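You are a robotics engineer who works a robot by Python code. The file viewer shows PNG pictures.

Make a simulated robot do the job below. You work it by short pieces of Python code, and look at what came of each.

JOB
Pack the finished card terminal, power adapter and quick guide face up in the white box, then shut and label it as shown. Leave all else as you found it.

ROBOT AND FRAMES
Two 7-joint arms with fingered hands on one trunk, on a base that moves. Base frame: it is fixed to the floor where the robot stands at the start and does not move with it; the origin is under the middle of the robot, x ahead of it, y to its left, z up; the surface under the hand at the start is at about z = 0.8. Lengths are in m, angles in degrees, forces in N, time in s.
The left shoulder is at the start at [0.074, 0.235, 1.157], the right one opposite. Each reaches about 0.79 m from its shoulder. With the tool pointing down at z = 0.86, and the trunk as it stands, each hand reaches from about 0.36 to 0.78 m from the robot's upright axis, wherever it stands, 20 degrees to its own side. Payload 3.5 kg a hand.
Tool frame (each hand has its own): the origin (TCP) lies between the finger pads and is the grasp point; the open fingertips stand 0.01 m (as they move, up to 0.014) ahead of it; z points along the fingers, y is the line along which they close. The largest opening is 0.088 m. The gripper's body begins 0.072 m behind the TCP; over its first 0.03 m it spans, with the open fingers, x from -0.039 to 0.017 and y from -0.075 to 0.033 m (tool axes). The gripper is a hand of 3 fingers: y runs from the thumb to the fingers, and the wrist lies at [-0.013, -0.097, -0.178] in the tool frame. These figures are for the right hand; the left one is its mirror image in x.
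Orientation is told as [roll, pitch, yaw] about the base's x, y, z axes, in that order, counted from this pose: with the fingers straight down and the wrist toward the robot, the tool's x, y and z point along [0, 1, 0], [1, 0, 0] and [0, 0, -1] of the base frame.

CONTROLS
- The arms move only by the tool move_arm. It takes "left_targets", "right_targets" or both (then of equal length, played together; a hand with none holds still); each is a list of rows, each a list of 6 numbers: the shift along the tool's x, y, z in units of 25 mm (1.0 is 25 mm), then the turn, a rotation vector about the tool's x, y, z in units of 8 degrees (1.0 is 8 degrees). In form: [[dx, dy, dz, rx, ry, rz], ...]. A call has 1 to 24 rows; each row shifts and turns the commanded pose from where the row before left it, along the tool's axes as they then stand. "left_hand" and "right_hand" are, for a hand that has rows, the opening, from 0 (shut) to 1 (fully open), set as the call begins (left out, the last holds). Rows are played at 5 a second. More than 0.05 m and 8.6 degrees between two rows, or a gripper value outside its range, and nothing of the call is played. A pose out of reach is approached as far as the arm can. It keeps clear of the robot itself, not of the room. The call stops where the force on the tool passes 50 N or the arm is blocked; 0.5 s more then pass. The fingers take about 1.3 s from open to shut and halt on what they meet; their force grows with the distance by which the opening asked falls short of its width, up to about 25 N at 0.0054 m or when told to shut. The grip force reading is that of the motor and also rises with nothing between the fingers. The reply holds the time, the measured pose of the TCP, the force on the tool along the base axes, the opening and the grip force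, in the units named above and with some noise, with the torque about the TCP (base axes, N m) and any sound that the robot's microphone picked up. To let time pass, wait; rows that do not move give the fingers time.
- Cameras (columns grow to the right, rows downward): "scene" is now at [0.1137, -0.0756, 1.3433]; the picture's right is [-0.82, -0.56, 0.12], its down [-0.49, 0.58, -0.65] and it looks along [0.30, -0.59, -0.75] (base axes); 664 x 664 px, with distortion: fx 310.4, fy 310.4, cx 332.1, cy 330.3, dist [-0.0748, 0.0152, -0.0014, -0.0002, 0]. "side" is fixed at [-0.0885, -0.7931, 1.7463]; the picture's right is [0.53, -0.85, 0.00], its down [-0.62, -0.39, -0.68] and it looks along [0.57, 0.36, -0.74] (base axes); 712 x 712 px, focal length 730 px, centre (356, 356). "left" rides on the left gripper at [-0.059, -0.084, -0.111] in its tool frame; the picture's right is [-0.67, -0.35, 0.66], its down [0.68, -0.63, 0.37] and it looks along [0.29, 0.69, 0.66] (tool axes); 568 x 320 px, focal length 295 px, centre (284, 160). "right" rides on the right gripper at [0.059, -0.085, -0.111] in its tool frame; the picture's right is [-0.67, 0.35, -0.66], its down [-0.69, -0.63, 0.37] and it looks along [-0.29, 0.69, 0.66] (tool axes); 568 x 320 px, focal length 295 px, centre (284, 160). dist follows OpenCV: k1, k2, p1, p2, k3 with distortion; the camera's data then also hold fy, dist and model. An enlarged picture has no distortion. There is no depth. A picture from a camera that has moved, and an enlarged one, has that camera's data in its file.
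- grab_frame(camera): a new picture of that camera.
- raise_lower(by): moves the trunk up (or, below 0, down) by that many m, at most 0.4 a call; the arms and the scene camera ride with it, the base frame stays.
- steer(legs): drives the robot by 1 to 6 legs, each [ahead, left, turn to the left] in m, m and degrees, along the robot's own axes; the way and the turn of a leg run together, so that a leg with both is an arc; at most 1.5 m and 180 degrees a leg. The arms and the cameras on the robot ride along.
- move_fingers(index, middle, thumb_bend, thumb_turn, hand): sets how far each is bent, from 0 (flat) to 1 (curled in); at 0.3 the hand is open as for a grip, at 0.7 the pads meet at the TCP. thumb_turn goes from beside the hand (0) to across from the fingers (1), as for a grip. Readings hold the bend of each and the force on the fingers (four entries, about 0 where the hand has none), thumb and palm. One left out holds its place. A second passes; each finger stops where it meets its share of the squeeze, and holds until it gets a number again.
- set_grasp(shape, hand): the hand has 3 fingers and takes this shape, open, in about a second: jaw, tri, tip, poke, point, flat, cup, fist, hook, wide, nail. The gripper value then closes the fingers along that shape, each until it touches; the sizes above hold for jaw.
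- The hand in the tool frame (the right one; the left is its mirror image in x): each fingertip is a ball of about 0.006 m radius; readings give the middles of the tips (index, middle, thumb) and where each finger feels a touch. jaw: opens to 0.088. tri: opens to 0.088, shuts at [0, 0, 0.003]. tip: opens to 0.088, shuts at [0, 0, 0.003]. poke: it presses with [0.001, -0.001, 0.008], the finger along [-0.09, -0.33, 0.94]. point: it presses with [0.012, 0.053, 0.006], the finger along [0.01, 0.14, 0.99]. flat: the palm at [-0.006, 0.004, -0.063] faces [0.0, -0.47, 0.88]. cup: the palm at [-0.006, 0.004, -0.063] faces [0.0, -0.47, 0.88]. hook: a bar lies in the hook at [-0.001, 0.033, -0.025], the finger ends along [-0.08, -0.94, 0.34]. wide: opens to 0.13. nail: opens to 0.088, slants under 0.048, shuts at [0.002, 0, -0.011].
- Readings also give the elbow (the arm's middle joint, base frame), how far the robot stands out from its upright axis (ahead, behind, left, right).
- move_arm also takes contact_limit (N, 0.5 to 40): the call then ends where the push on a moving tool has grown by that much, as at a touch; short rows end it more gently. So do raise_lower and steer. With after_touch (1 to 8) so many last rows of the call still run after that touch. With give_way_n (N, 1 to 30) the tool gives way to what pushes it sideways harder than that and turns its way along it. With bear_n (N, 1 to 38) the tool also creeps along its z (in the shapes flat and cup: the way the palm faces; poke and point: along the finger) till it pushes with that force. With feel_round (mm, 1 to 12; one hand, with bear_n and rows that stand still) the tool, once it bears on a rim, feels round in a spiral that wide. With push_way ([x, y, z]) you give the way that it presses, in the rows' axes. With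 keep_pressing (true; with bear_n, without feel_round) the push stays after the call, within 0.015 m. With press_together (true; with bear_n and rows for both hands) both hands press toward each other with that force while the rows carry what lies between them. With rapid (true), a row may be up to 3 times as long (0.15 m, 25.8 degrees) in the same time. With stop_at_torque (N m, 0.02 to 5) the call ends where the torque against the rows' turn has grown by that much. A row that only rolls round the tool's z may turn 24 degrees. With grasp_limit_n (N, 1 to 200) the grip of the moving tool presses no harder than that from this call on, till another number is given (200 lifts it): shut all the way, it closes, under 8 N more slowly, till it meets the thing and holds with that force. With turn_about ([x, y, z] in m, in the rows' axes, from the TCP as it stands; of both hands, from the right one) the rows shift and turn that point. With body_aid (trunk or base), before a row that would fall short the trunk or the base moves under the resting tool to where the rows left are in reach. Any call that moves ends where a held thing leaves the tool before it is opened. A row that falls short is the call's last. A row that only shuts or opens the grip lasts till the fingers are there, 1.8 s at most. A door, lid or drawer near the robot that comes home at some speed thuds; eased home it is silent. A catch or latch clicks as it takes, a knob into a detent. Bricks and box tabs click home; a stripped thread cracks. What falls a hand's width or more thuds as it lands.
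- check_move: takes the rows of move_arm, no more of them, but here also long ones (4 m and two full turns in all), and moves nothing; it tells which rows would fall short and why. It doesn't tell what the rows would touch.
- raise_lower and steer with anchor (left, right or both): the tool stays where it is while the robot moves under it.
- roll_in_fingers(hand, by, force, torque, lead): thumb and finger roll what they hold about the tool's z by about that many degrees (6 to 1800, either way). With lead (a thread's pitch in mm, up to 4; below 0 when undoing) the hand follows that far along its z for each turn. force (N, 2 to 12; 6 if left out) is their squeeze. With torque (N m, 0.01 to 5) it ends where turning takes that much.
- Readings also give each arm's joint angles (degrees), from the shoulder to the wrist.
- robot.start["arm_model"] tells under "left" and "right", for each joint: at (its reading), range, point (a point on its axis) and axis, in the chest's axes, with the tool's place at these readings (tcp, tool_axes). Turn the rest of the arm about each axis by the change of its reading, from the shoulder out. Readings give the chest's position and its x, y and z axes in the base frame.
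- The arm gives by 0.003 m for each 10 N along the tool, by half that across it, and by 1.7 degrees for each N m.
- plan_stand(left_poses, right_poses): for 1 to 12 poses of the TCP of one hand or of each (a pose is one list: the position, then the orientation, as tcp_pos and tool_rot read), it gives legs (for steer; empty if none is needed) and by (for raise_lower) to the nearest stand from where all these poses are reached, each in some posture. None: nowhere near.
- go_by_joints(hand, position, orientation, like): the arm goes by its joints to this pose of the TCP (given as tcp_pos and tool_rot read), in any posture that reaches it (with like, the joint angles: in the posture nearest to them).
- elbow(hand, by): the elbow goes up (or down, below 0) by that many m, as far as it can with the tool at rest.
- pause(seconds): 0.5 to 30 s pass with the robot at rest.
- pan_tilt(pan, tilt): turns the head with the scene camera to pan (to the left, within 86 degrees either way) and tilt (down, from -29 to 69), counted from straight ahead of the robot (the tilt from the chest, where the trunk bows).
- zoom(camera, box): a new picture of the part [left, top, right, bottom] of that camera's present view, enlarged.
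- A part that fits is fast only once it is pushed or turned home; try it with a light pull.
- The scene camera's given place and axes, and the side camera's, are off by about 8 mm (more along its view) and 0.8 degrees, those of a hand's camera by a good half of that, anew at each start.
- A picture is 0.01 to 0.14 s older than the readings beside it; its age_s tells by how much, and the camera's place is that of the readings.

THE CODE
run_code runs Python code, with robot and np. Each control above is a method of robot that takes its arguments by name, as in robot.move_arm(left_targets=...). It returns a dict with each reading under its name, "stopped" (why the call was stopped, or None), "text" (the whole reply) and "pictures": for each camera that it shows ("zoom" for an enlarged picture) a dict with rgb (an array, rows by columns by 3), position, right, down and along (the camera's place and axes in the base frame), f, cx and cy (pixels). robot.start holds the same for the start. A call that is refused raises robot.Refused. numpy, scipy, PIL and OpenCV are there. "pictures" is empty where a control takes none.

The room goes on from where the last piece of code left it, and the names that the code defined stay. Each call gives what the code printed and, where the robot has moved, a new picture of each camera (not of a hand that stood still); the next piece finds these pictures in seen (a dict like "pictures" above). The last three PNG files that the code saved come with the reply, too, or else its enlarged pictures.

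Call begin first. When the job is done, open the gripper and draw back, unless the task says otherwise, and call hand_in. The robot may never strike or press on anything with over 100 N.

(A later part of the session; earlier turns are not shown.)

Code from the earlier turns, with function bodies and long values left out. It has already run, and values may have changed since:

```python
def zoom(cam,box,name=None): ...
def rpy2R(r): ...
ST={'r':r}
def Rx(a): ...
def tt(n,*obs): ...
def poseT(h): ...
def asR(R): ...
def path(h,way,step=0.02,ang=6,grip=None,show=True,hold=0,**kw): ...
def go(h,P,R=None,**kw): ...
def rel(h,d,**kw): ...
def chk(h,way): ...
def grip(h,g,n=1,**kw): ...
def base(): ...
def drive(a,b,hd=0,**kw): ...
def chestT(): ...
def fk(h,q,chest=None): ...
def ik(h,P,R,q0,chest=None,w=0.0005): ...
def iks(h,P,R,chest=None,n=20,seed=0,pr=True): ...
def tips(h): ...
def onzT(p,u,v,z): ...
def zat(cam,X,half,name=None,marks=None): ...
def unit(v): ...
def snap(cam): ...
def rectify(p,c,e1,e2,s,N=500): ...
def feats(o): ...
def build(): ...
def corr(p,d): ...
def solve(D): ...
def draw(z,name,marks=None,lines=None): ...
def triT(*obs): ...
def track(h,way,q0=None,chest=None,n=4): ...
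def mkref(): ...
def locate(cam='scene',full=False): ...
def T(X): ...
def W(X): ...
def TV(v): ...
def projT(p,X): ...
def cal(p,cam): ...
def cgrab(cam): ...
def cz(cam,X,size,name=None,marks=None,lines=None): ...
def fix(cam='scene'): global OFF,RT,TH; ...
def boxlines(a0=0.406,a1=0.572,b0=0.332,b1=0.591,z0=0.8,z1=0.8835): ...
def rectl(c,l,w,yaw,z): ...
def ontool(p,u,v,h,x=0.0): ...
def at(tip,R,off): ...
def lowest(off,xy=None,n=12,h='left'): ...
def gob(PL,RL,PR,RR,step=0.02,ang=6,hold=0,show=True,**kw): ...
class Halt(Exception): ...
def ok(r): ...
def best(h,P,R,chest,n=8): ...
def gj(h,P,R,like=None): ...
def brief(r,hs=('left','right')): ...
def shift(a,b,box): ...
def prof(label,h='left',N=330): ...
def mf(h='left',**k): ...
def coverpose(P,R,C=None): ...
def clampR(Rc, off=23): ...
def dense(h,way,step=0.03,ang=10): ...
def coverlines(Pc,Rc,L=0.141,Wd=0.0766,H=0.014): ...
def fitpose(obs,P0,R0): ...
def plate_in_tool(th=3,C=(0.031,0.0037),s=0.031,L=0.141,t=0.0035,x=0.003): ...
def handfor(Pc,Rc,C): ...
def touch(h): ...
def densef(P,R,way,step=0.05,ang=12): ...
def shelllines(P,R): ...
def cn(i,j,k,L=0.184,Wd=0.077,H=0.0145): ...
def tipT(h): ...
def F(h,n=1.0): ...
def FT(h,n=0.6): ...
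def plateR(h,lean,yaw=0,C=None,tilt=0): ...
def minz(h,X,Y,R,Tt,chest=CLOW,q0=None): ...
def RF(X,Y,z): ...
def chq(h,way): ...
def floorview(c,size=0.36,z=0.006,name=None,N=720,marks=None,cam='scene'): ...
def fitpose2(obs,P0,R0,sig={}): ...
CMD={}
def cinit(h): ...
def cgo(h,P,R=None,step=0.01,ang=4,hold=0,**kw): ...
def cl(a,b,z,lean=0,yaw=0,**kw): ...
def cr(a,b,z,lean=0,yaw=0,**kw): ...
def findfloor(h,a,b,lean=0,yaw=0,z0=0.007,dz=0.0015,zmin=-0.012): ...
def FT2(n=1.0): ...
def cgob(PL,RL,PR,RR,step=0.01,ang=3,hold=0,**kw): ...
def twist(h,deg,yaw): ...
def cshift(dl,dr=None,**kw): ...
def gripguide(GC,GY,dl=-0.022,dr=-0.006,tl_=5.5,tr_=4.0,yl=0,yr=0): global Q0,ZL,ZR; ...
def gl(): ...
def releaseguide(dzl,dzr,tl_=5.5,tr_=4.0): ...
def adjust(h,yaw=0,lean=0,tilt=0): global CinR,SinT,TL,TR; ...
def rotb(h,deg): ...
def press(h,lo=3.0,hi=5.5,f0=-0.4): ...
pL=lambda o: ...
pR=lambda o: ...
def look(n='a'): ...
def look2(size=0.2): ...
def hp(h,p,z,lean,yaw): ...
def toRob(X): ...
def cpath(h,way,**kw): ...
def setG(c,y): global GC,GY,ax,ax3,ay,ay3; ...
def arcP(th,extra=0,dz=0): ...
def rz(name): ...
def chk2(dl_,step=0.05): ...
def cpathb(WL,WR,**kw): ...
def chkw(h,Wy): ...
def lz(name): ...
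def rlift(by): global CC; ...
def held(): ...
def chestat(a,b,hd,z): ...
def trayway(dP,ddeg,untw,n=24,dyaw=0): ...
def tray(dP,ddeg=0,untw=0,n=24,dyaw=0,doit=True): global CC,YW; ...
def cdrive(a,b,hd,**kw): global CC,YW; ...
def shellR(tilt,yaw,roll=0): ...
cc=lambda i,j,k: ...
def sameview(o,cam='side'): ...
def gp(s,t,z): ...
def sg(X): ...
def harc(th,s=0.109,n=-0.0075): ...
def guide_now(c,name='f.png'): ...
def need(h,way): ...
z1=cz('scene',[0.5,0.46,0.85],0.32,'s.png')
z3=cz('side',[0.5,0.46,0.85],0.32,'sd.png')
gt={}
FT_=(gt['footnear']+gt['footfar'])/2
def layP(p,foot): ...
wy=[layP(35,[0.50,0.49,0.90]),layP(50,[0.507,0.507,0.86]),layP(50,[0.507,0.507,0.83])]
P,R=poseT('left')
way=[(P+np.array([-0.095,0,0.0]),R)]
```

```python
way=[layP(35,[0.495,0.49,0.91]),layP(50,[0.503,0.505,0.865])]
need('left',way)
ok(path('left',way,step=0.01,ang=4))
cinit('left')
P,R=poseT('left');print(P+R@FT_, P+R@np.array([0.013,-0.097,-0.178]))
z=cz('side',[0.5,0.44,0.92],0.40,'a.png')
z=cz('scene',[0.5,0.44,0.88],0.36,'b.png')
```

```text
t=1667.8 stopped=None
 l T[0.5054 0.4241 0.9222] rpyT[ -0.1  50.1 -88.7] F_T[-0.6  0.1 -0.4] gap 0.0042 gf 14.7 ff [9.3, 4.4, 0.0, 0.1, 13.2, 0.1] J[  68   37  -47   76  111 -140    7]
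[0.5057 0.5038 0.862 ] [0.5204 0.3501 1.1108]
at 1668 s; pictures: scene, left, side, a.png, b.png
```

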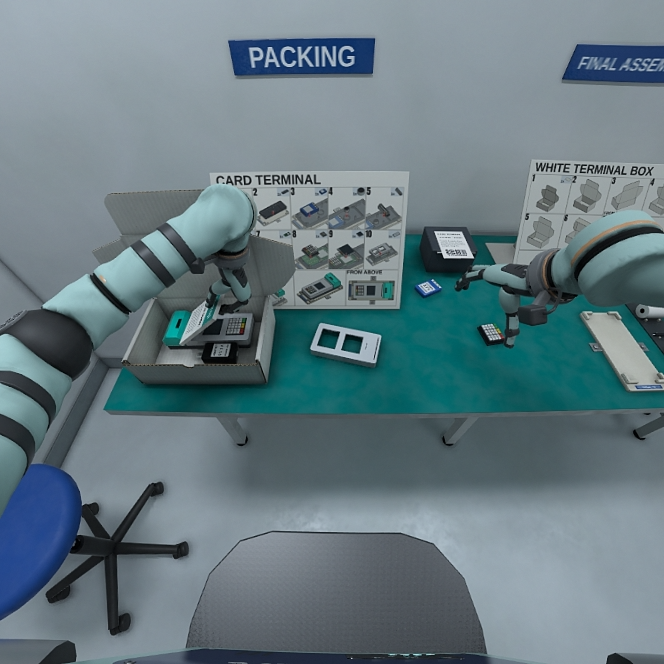

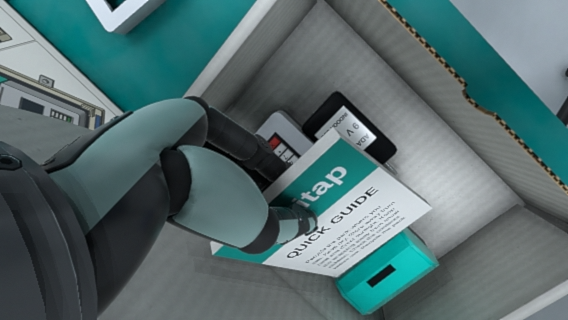

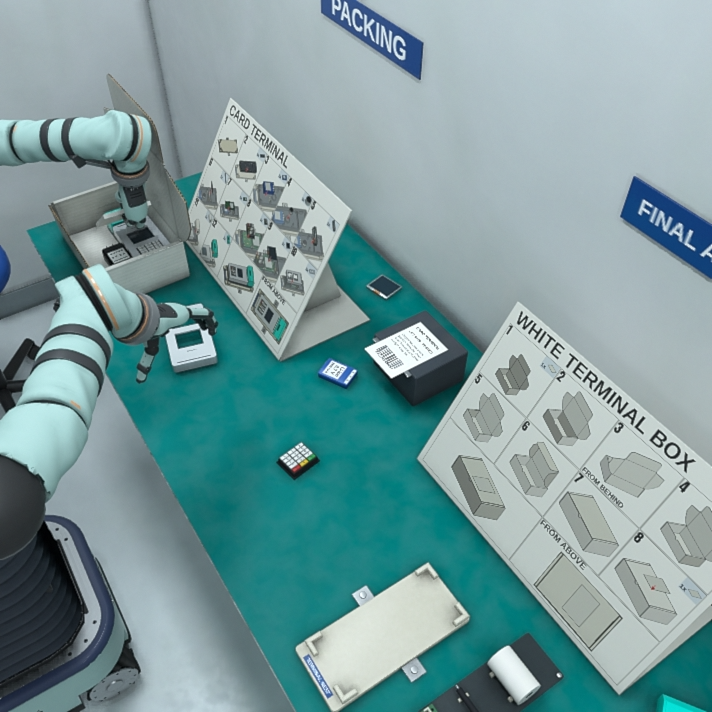

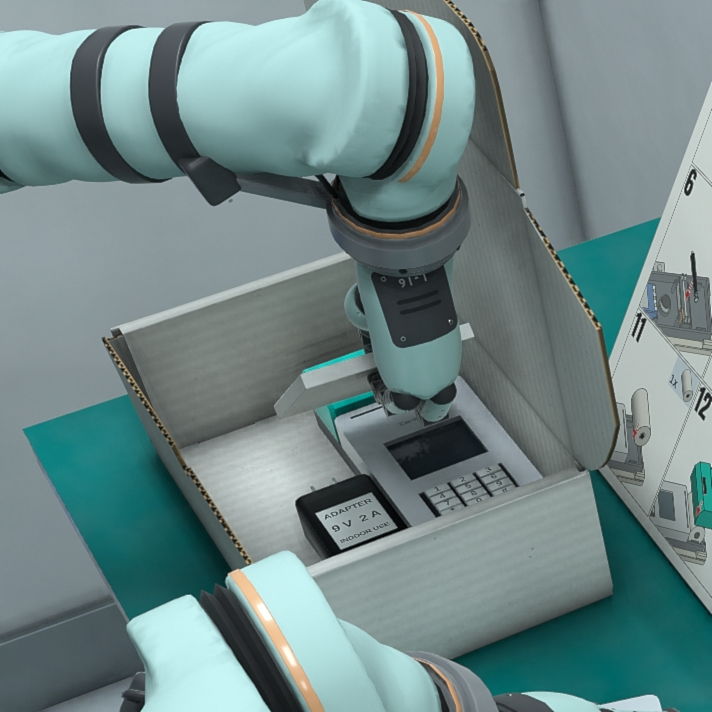

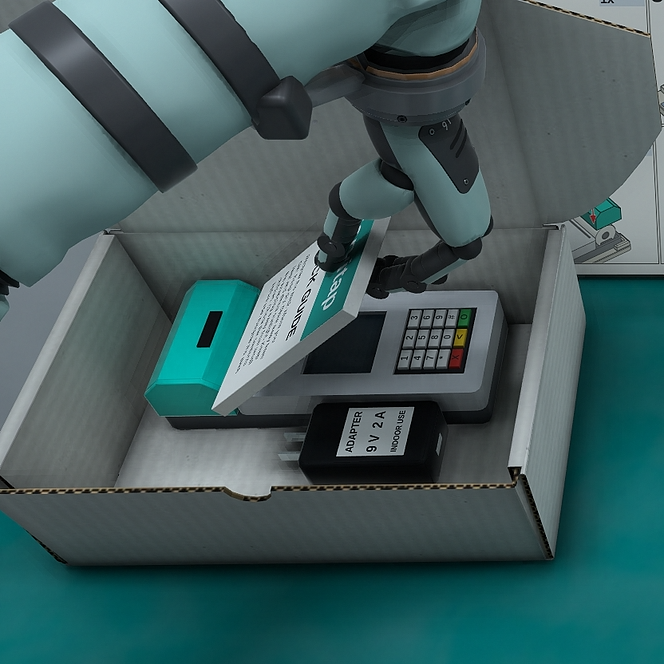

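```python
P,R=poseT('left')
print(FT('left'))
cinit('left')
ok(cgo('left',P+np.array([0.002,0.002,-0.018]),R,step=0.006))
r=cgo('left',CMD['left'][0]+np.array([0,0,-0.018]),R,step=0.002,contact_limit=1.5)
brief(r,('left',))
P,R=poseT('left');print('foot',P+R@FT_)
print(FT('left'))
z=cz('side',[0.5,0.44,0.87],0.25,'a.png')
z=cz('scene',[0.5,0.44,0.86],0.26,'b.png')
```

```text
(array([-0.0586, -0.5801, -1.3   ]), array([-0.017 ,  0.0362,  0.01  ]), [9.6, 3.9, 0.0, 0.1, 13.1, 0.1])
t=1671.8 stopped=None
 l T[0.5078 0.4263 0.8877] rpyT[ -0.1  50.1 -88.9] F_T[-0.3 -0.5  0.1] gap 0.0039 gf 14.8 ff [10.0, 4.1, 0.1, 0.1, 14.3, 0.1] J[  65   35  -46   73  102 -135    1]
foot [0.5084 0.5059 0.8275]
(array([0.3353, 0.9314, 0.1   ]), array([0.0538, 0.0032, 0.    ]), [10.1, 4.0, 0.0, 0.0, 14.4, 0.0])
at 1672 s; pictures: scene, left, side, a.png, b.png
```

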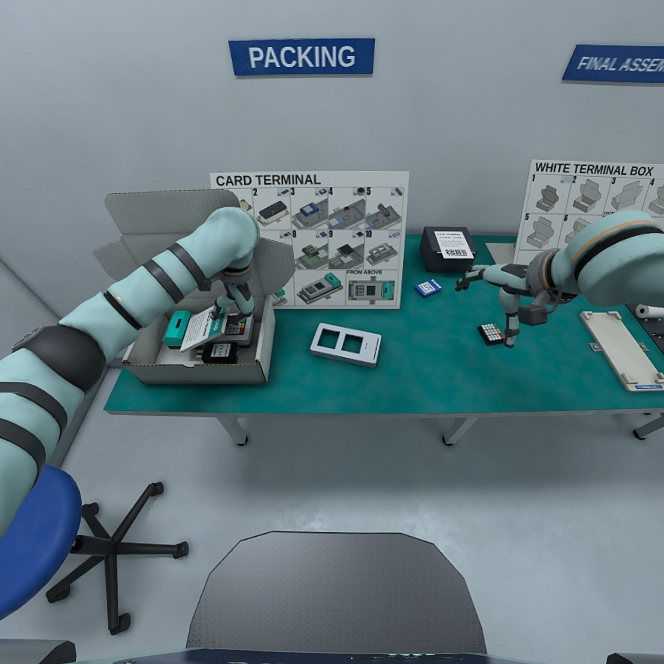

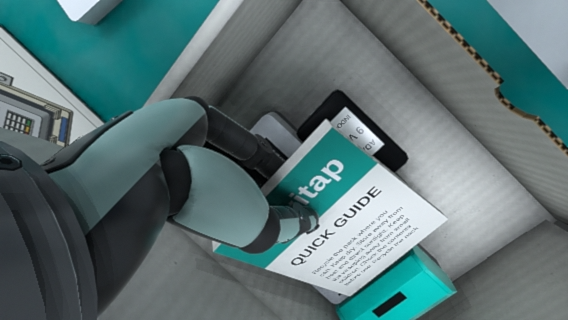

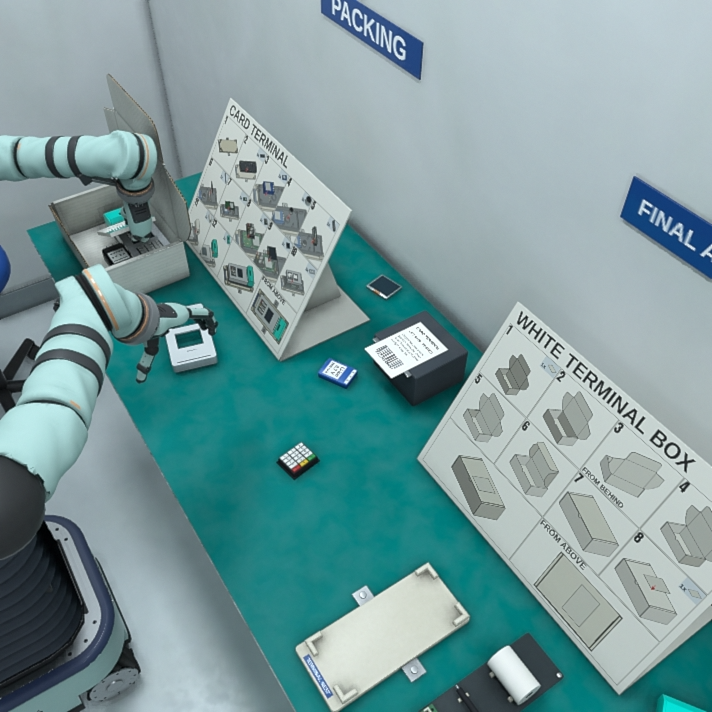

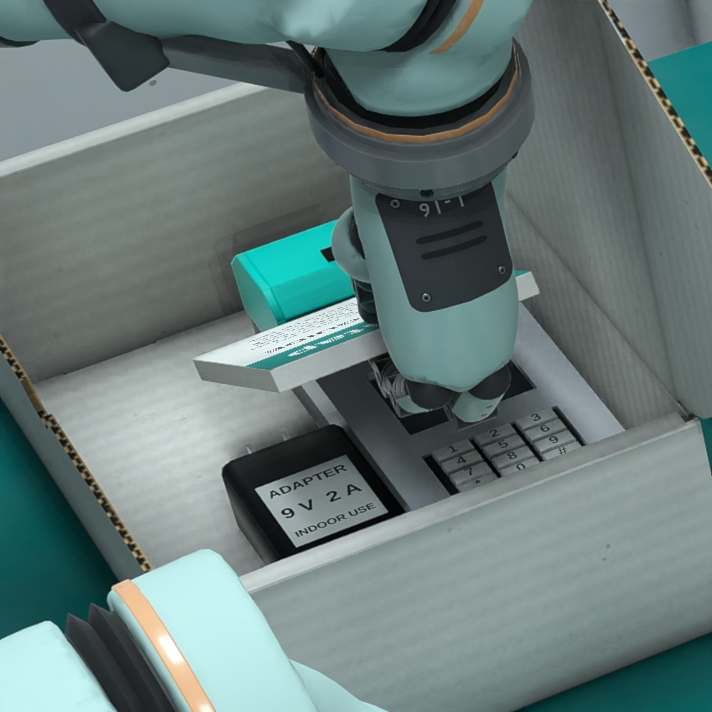

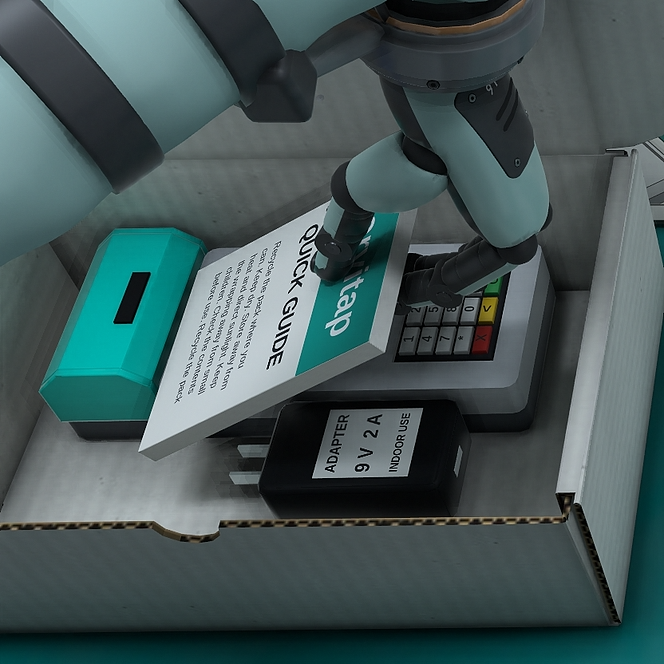

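```python
P,R=poseT('left');cinit('left')
r=cgo('left',np.array([0.510,0.4185,0.870]),R,step=0.002,contact_limit=3)
brief(r,('left',))
print(FT('left'),tips('left'))
z=cz('side',[0.5,0.44,0.87],0.25,'a.png')
z=cz('scene',[0.5,0.44,0.86],0.26,'b.png')
```

```text
t=1675.4 stopped=None
 l T[0.5111 0.4177 0.8703] rpyT[  0.1  50.4 -88.8] F_T[1.4 0.2 1.2] gap 0.0049 gf 14.6 ff [10.1, 5.5, 0.0, 0.0, 16.5, 0.0] J[  64   32  -46   70   98 -132   -2]
(array([-0.298 ,  0.6334,  0.5   ]), array([0.1075, 0.0064, 0.01  ]), [10.0, 5.7, 0.0, 0.0, 16.6, 0.0]) [[0.5062 0.4158 0.863 ]
 [0.5211 0.4162 0.8613]
 [0.5108 0.4243 0.8753]]
at 1676 s; pictures: scene, left, side, a.png, b.png
```

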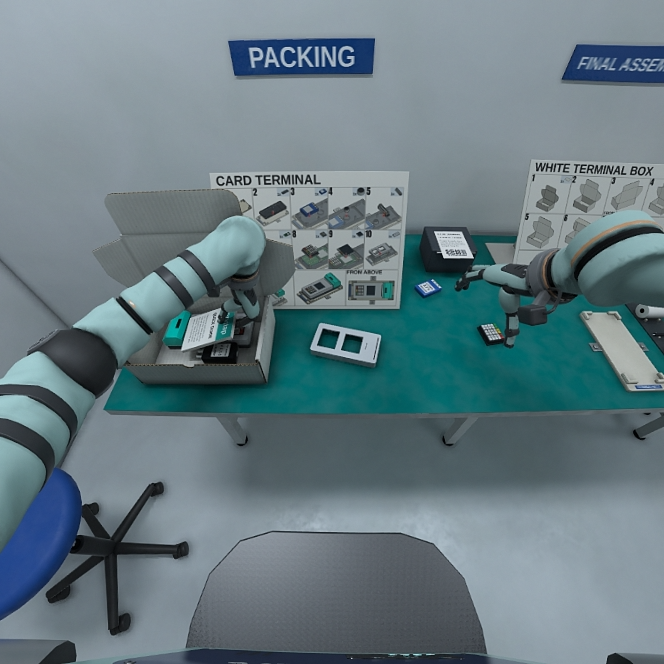

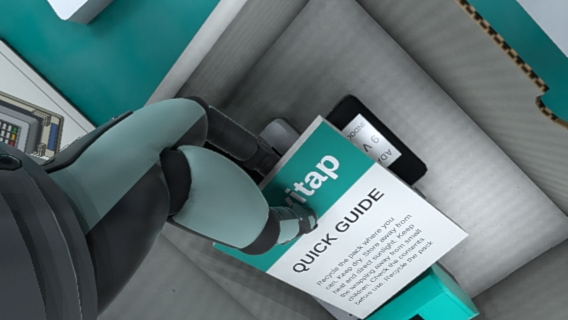

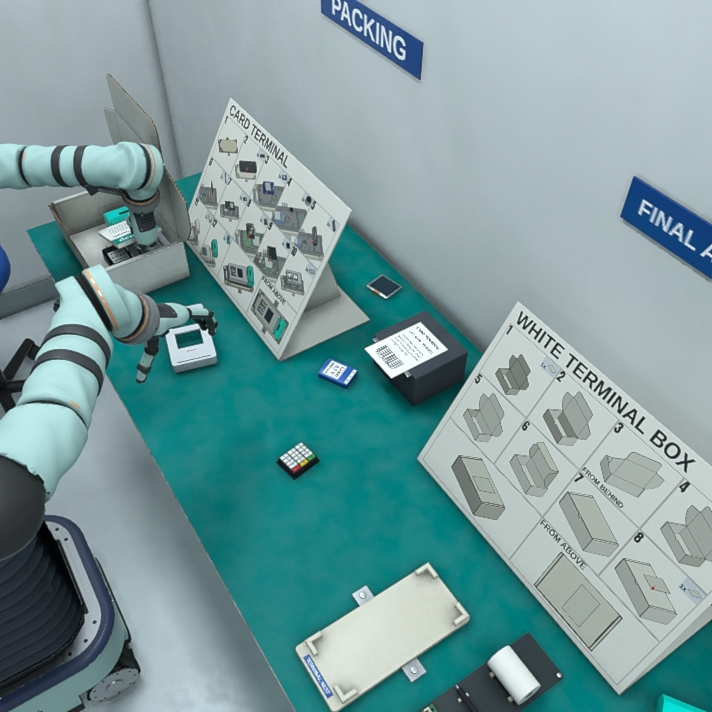

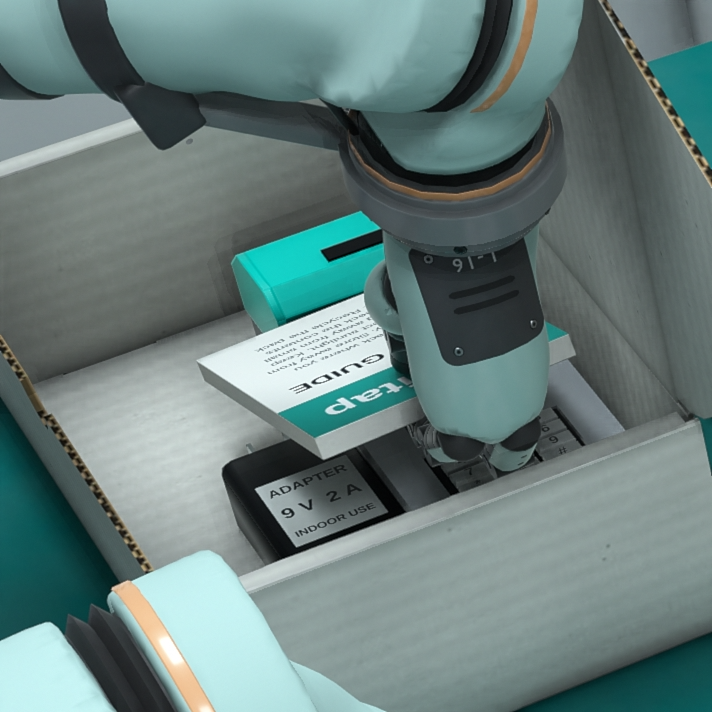

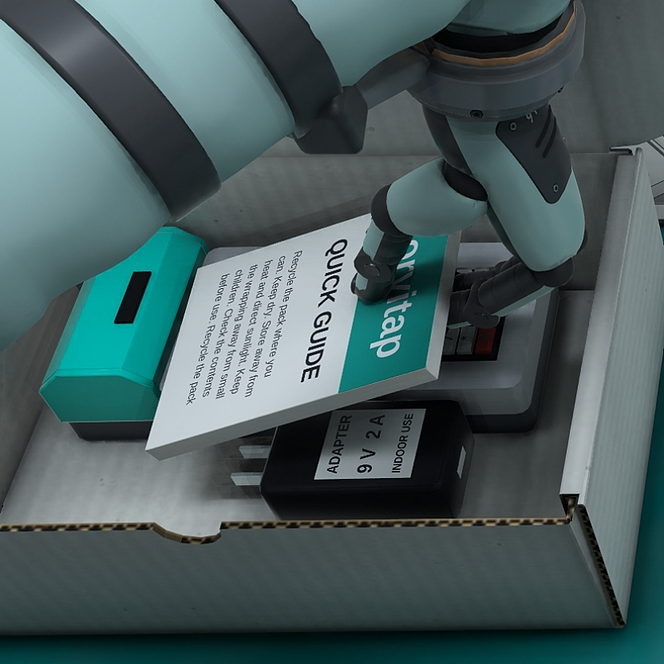

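```python
P,R=CMD['left']
r=cgo('left',np.array([0.511,0.4165,0.861]),R,step=0.002,contact_limit=3)
brief(r,('left',))
print(FT('left'),tips('left'))
print({k:v for k,v in ST['r'].items() if 'left' in k and ('bend' in k or 'finger' in k)})
r=mf('left',thumb_bend=0.35)
print(FT('left'),tips('left'))
print({k:v for k,v in ST['r'].items() if 'left' in k and ('bend' in k or 'finger' in k)})
z=cz('side',[0.5,0.44,0.87],0.25,'a.png')
z=cz('scene',[0.5,0.44,0.86],0.26,'b.png')
```

```text
t=1677.5 stopped=None
 l T[0.5114 0.4168 0.8636] rpyT[  0.   50.7 -88.7] F_T[0.4 0.1 2.5] gap 0.0048 gf 15.5 ff [12.4, 5.6, 0.0, 0.0, 20.8, 0.0] J[  64   31  -46   69   96 -130   -3]
(array([-0.4631, -0.66  ,  3.8   ]), array([0.2959, 0.0287, 0.    ]), [12.0, 5.5, 0.1, 0.0, 20.6, 0.0]) [[0.5087 0.4149 0.8561]
 [0.522  0.4146 0.8564]
 [0.5106 0.4231 0.8684]]
{'left_finger_gap': 0.0048, 'left_bend': [0.69, 0.68, 0.67, 1.0], 'left_finger forces': [12.0, 5.5, 0.1, 0.0, 20.6, 0.0], 'left_fingertips': [[-0.0027, 0.0069, 0.0033], [0.0106, 0.007, 0.0026], [-0.0006, -0.0078, 0.0018]]}
(array([-0.9847, -0.0213,  0.1   ]), array([ 0.0053,  0.0357, -0.01  ]), [0.3, 0.1, 0.0, 0.1, 0.0, 0.1]) [[0.5095 0.414  0.8555]
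 [0.5221 0.413  0.855 ]
 [0.5173 0.4449 0.8943]]
{'left_finger_gap': 0.036, 'left_bend': [0.68, 0.69, 0.35, 1.0], 'left_finger forces': [0.3, 0.1, 0.0, 0.1, 0.0, 0.1], 'left_fingertips': [[-0.0027, 0.0069, 0.0033], [0.0098, 0.0081, 0.0027], [0.0057, -0.0426, 0.002]]}
at 1680 s; pictures: scene, left, side, a.png, b.png
```

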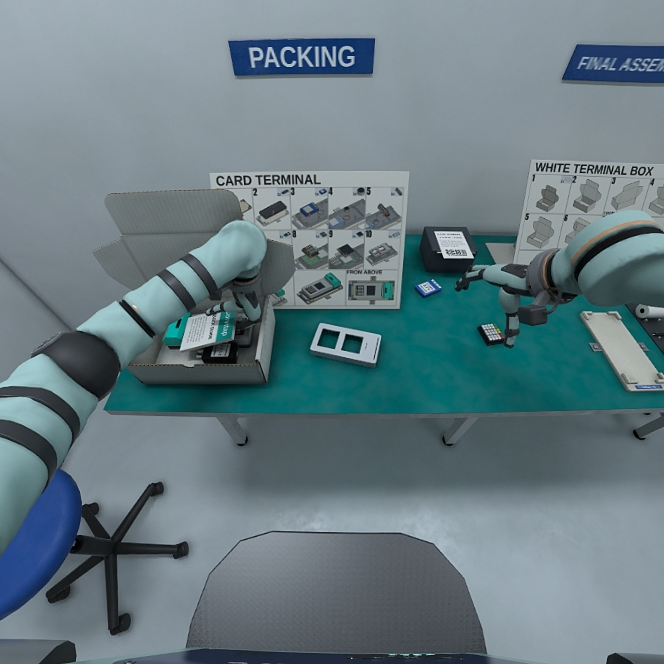

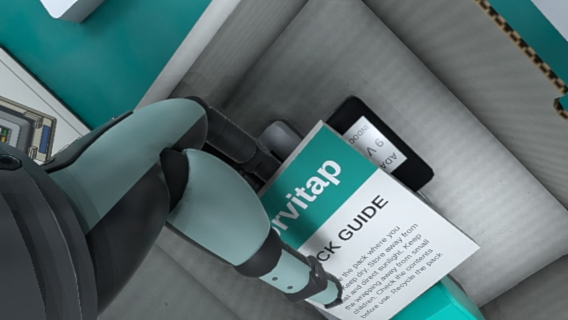

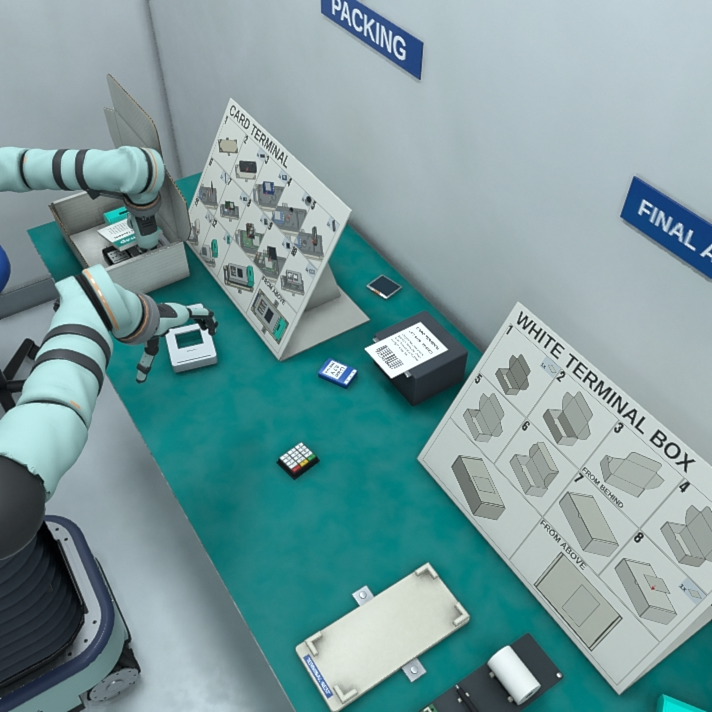

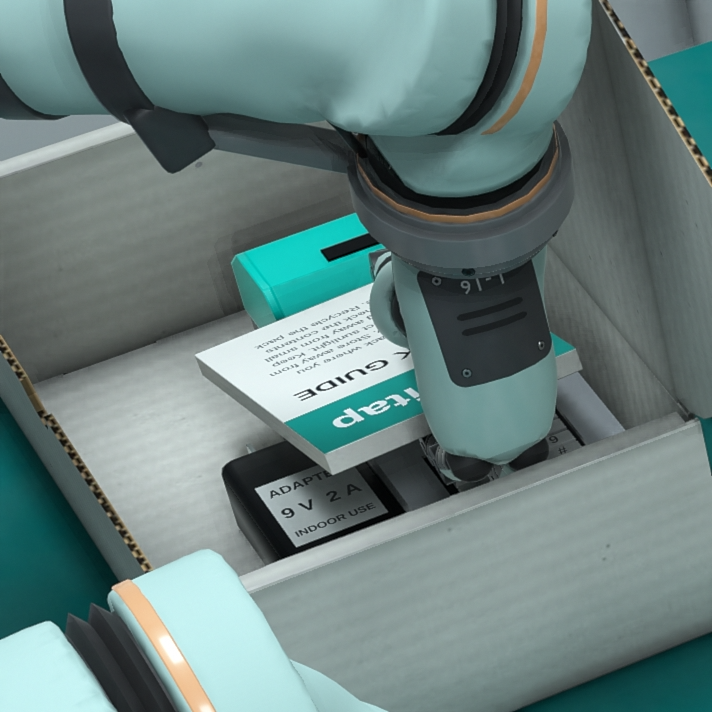

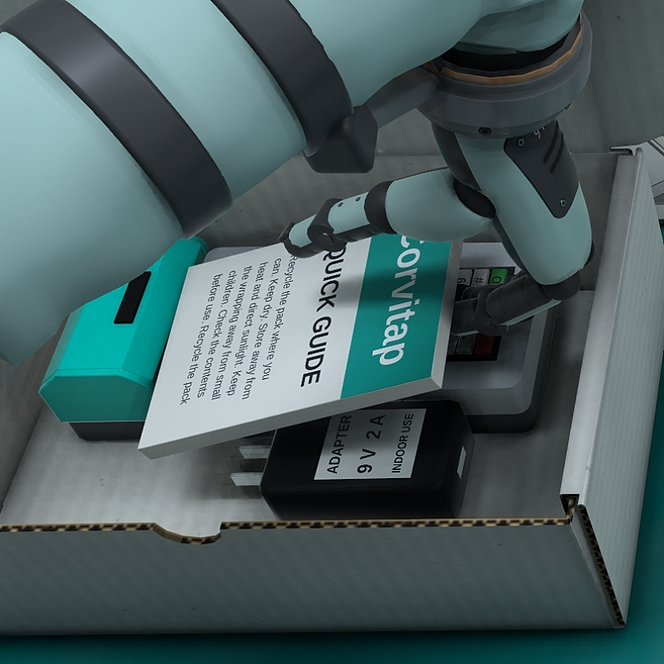

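```python
def tipoff(h='left'):
    t=np.array(ST['r'][h+'_fingertips']);return (t[0]+t[1])/2
cinit('left')
off=tipoff();tp=tips('left')[:2].mean(0);print(off,tp)
way=[]
for p in np.linspace(50.5,28,9)[1:]:
    R=rpy2R([0,p,-88.7]);way.append((at([0.5155,0.4125,0.854],R,off),R))
need('left',way[-1:])
r=cpath('left',way,contact_limit=4);brief(r,('left',));print(tips('left'))
ok(r)
mf('left',index=0.58,middle=0.58);print(tips('left'),FT('left'))
z=cz('side',[0.5,0.44,0.87],0.25,'a.png')
z=cz('scene',[0.5,0.44,0.86],0.26,'b.png')
```

```text
[0.0035 0.0075 0.003 ] [0.5158 0.4135 0.8552]
t=1682.4 stopped=None
 l T[0.5118 0.4204 0.8585] rpyT[ -0.2  28.  -88.5] F_T[0.1 0.2 0.4] gap 0.0359 gf 0.3 ff [0.4, 0.0, 0.0, 0.0, 0.0, 0.1] J[  56   36  -32   72  101 -119  -17]
[[0.5092 0.4158 0.8524]
 [0.5217 0.4148 0.8523]
 [0.5165 0.4591 0.8767]]
[[0.5106 0.4056 0.8471]
 [0.521  0.4029 0.8462]
 [0.5164 0.4588 0.8767]] (array([ 0.6281,  0.0745, -0.9   ]), array([0., 0., 0.]), [0.6, 0.1, 0.0, 0.0, 0.0, 0.0])
at 1685 s; pictures: scene, left, side, a.png, b.png
```

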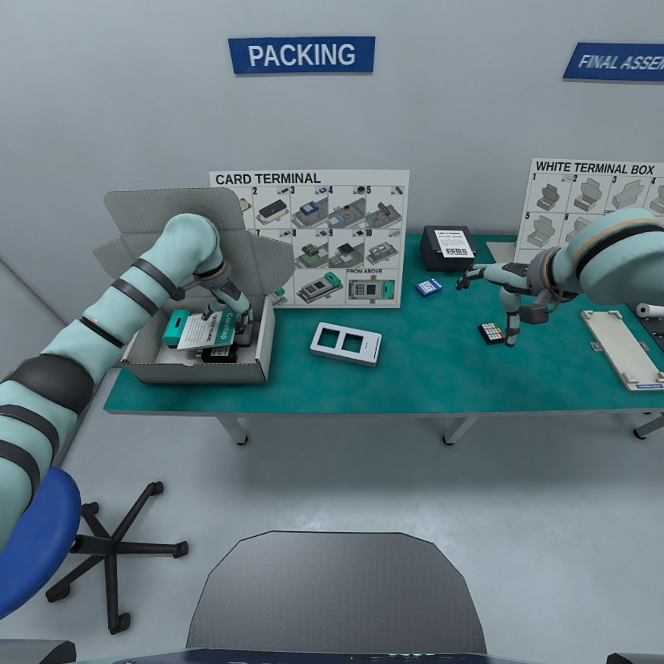

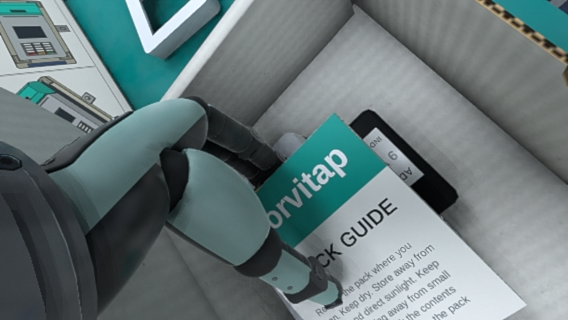

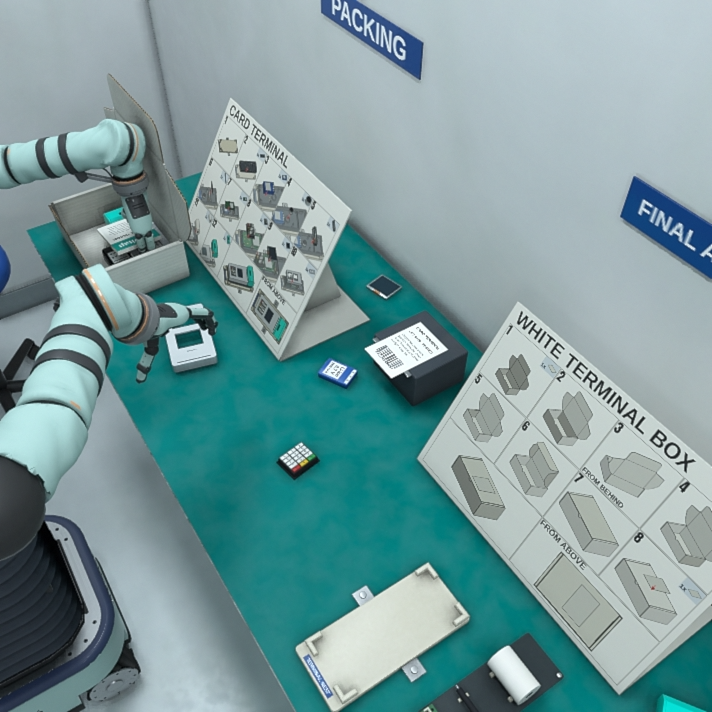

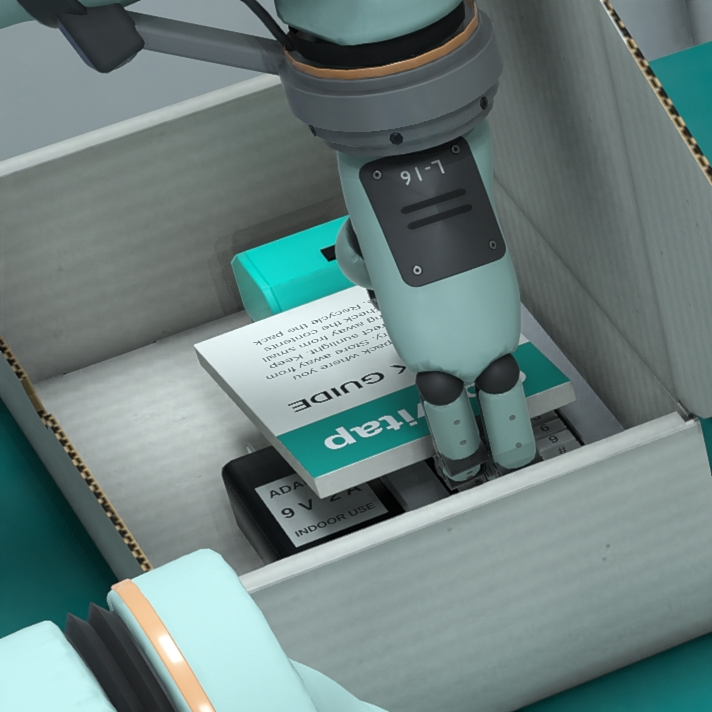

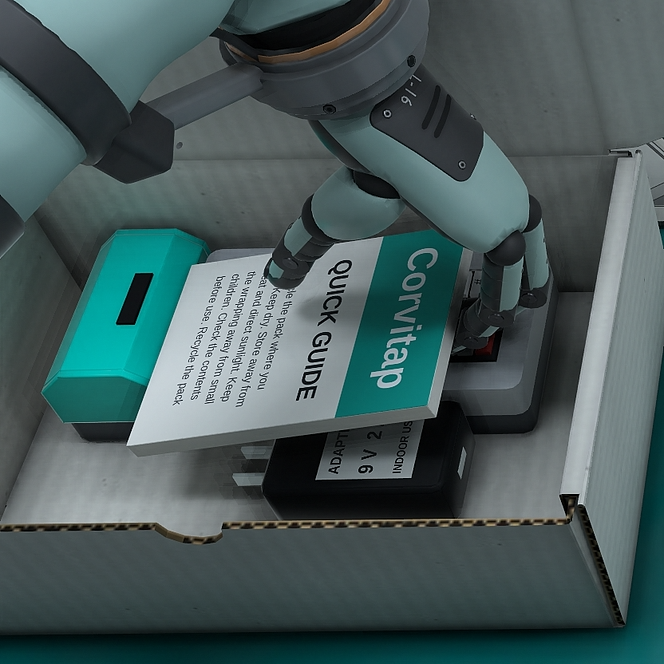

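```python
P,R=CMD['left']
ok(cgo('left',P+np.array([0.001,-0.003,0.003]),R,step=0.002,contact_limit=3))
mf('left',index=0.48,middle=0.49);print(tips('left'),FT('left'))
P,R=CMD['left']
r=cgo('left',P+np.array([0.0,-0.006,0.002]),R,step=0.002,contact_limit=3);brief(r,('left',));print(tips('left'),FT('left'))
z=cz('side',[0.5,0.44,0.87],0.25,'a.png')
z=cz('scene',[0.5,0.44,0.86],0.26,'b.png')
```

```text
[[0.5097 0.3918 0.8443]
 [0.5233 0.3924 0.8448]
 [0.518  0.4555 0.8795]] (array([ 0.0266, -0.7611,  0.    ]), array([-0.009 , -0.0043, -0.05  ]), [0.0, 0.5, 0.1, 0.0, 0.1, 0.0])
t=1689.8 stopped=None
 l T[0.5131 0.4103 0.8644] rpyT[ -0.2  28.  -88.5] F_T[-0.8  0.4  0.2] gap 0.0603 gf 0.1 ff [0.0, 0.1, 0.1, 0.0, 0.1, 0.1] J[  57   35  -32   73  102 -119  -15]
[[0.5094 0.3845 0.8473]
 [0.5224 0.3864 0.848 ]
 [0.518  0.4497 0.8835]] (array([ 0.3459, -0.5003, -0.4   ]), array([-0.0043,  0.009 , -0.01  ]), [0.0, 0.0, 0.0, 0.0, 0.0, 0.0])
at 1690 s; pictures: scene, left, side, a.png, b.png
```

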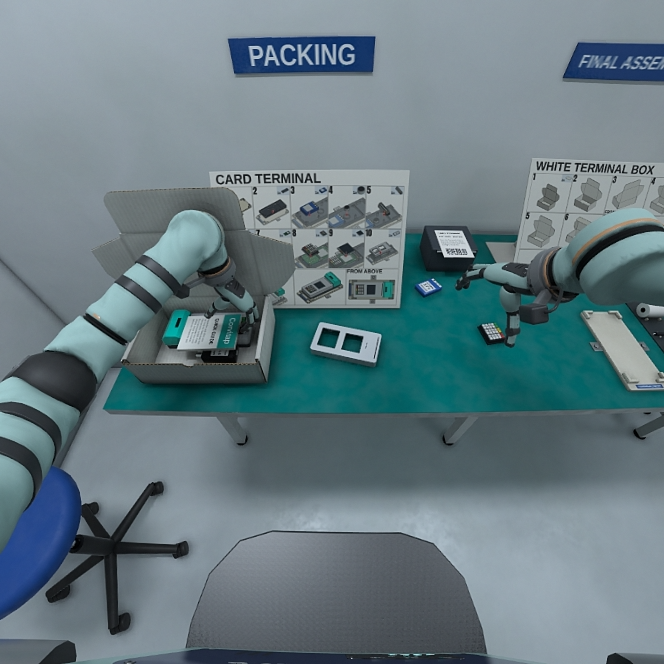

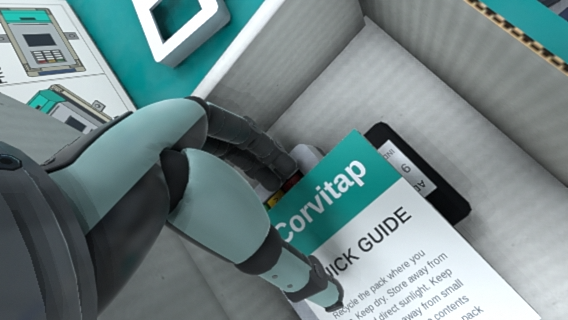

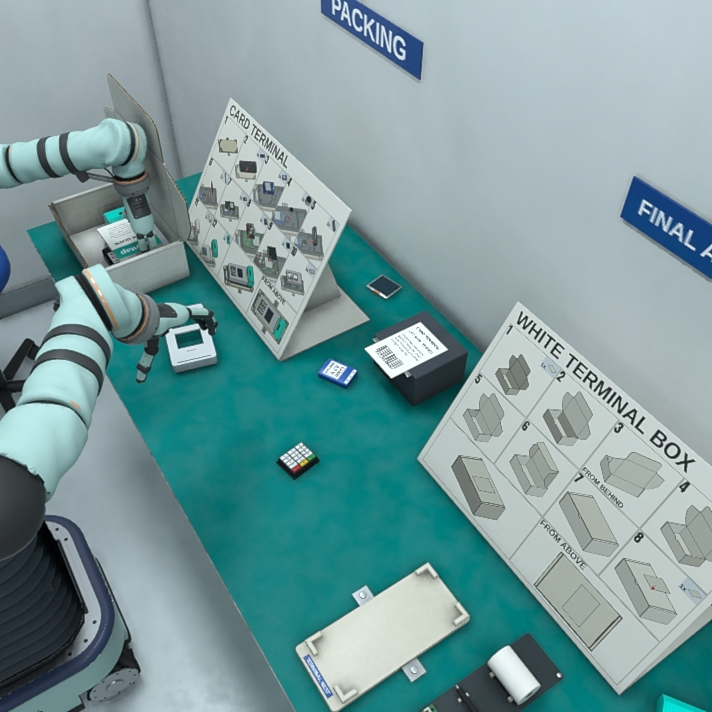

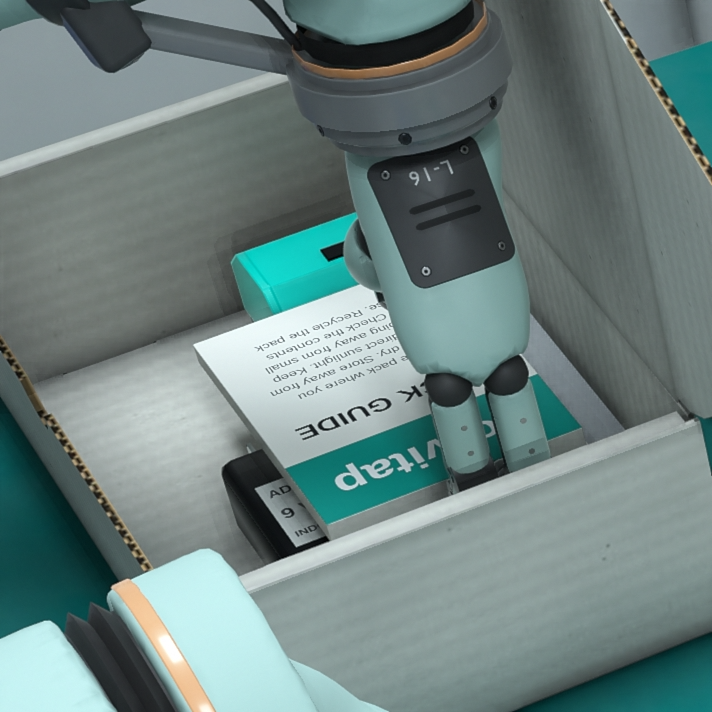

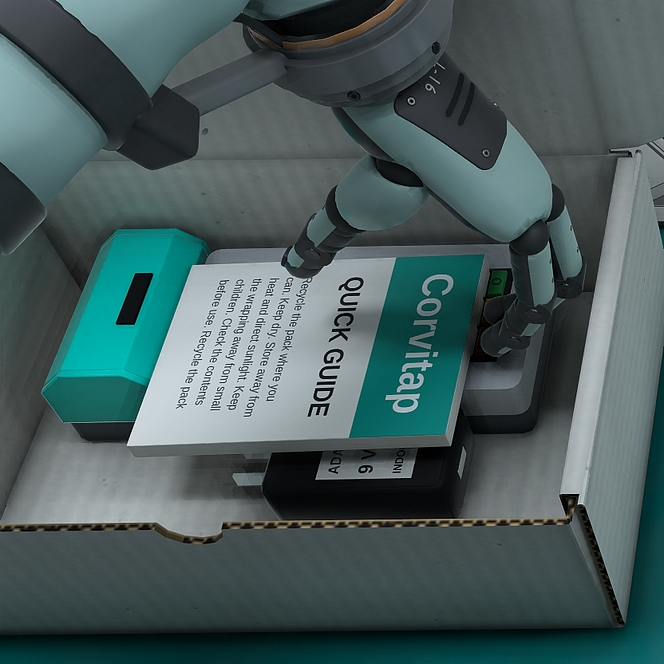

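```python
P,R=CMD['left']
ok(cgo('left',P+np.array([-0.003,0.0,0.02]),R,step=0.005,contact_limit=3))
way=[(P+np.array([-0.02,0.0,0.08]),R),(np.array([0.36,0.45,1.0]),rpy2R([0,10,-70]))]
need('left',way)
ok(path('left',way,step=0.015))
z=cz('side',[0.5,0.46,0.93],0.42,'a.png')
z=cz('scene',[0.5,0.46,0.86],0.3,'b.png')
floorview([0.5,0.46],0.32,0.838,'c.png',800)
```

```text
t=1695.3 stopped=None
 l T[0.3579 0.449  1.0003] rpyT[  0.2  10.1 -69.9] F_T[-0.7 -0.2  0.1] gap 0.0603 gf 0.0 ff [0.0, 0.0, 0.0, 0.0, 0.0, 0.1] J[  36   67  -10  121  128 -110   15]
at 1695 s; pictures: scene, left, side, a.png, b.png, c.png
```

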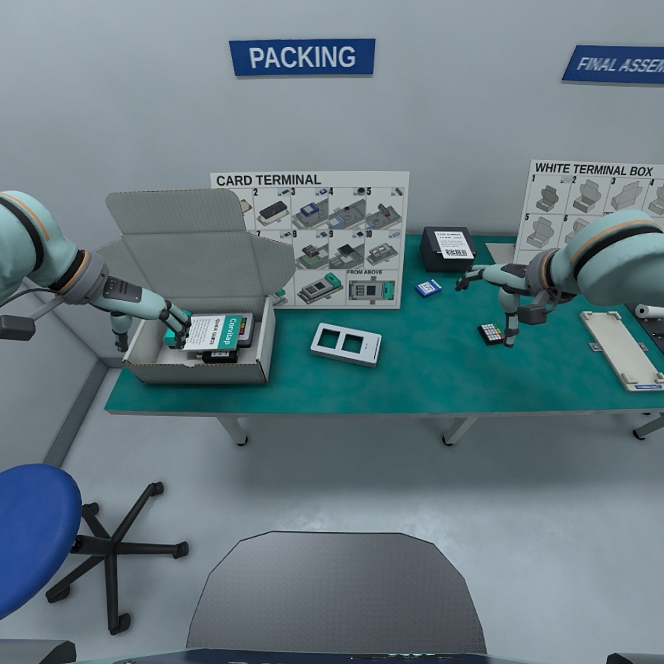

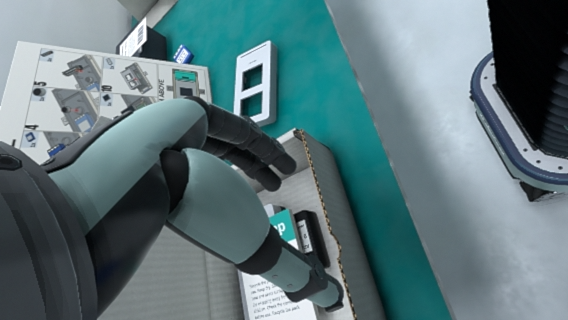

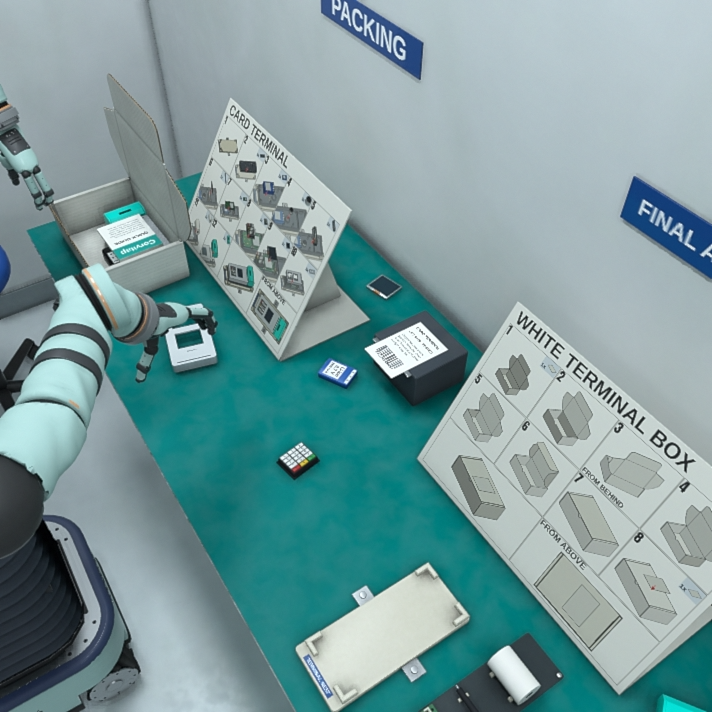

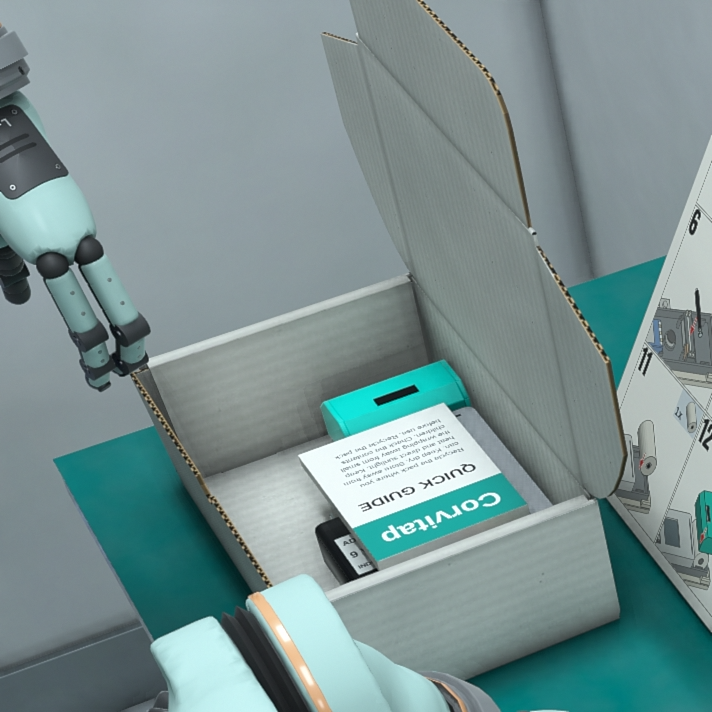

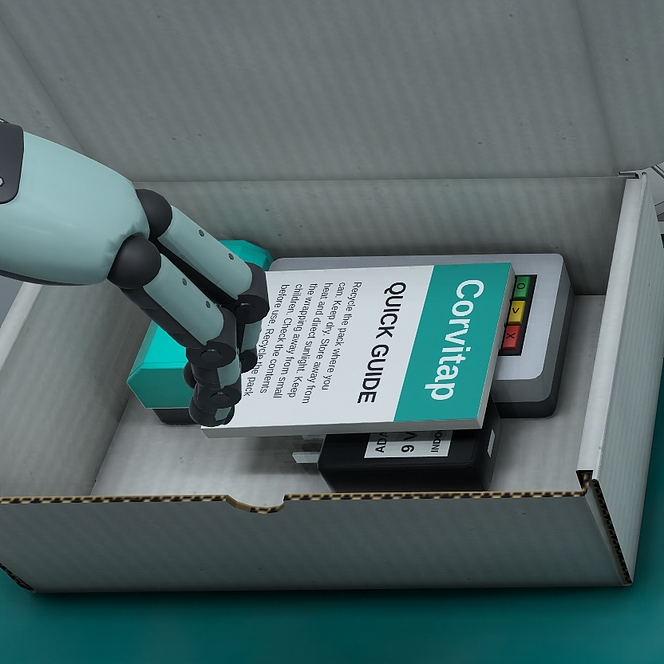

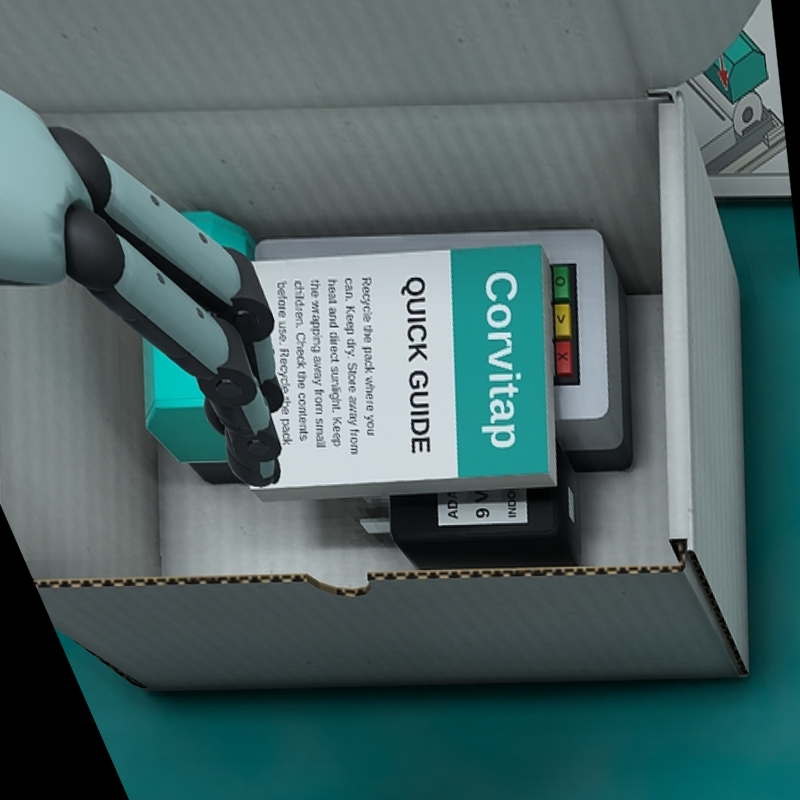

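```python
z=zoom('side',[430,400,610,580]);draw(cal(z,'side'),'a.png')
z=zoom('side',[520,460,712,652]);draw(cal(z,'side'),'b.png')
z=zoom('side',[500,520,670,690]);draw(cal(z,'side'),'c.png')
```

```text
at 1695 s; pictures: a.png, b.png, c.png
```

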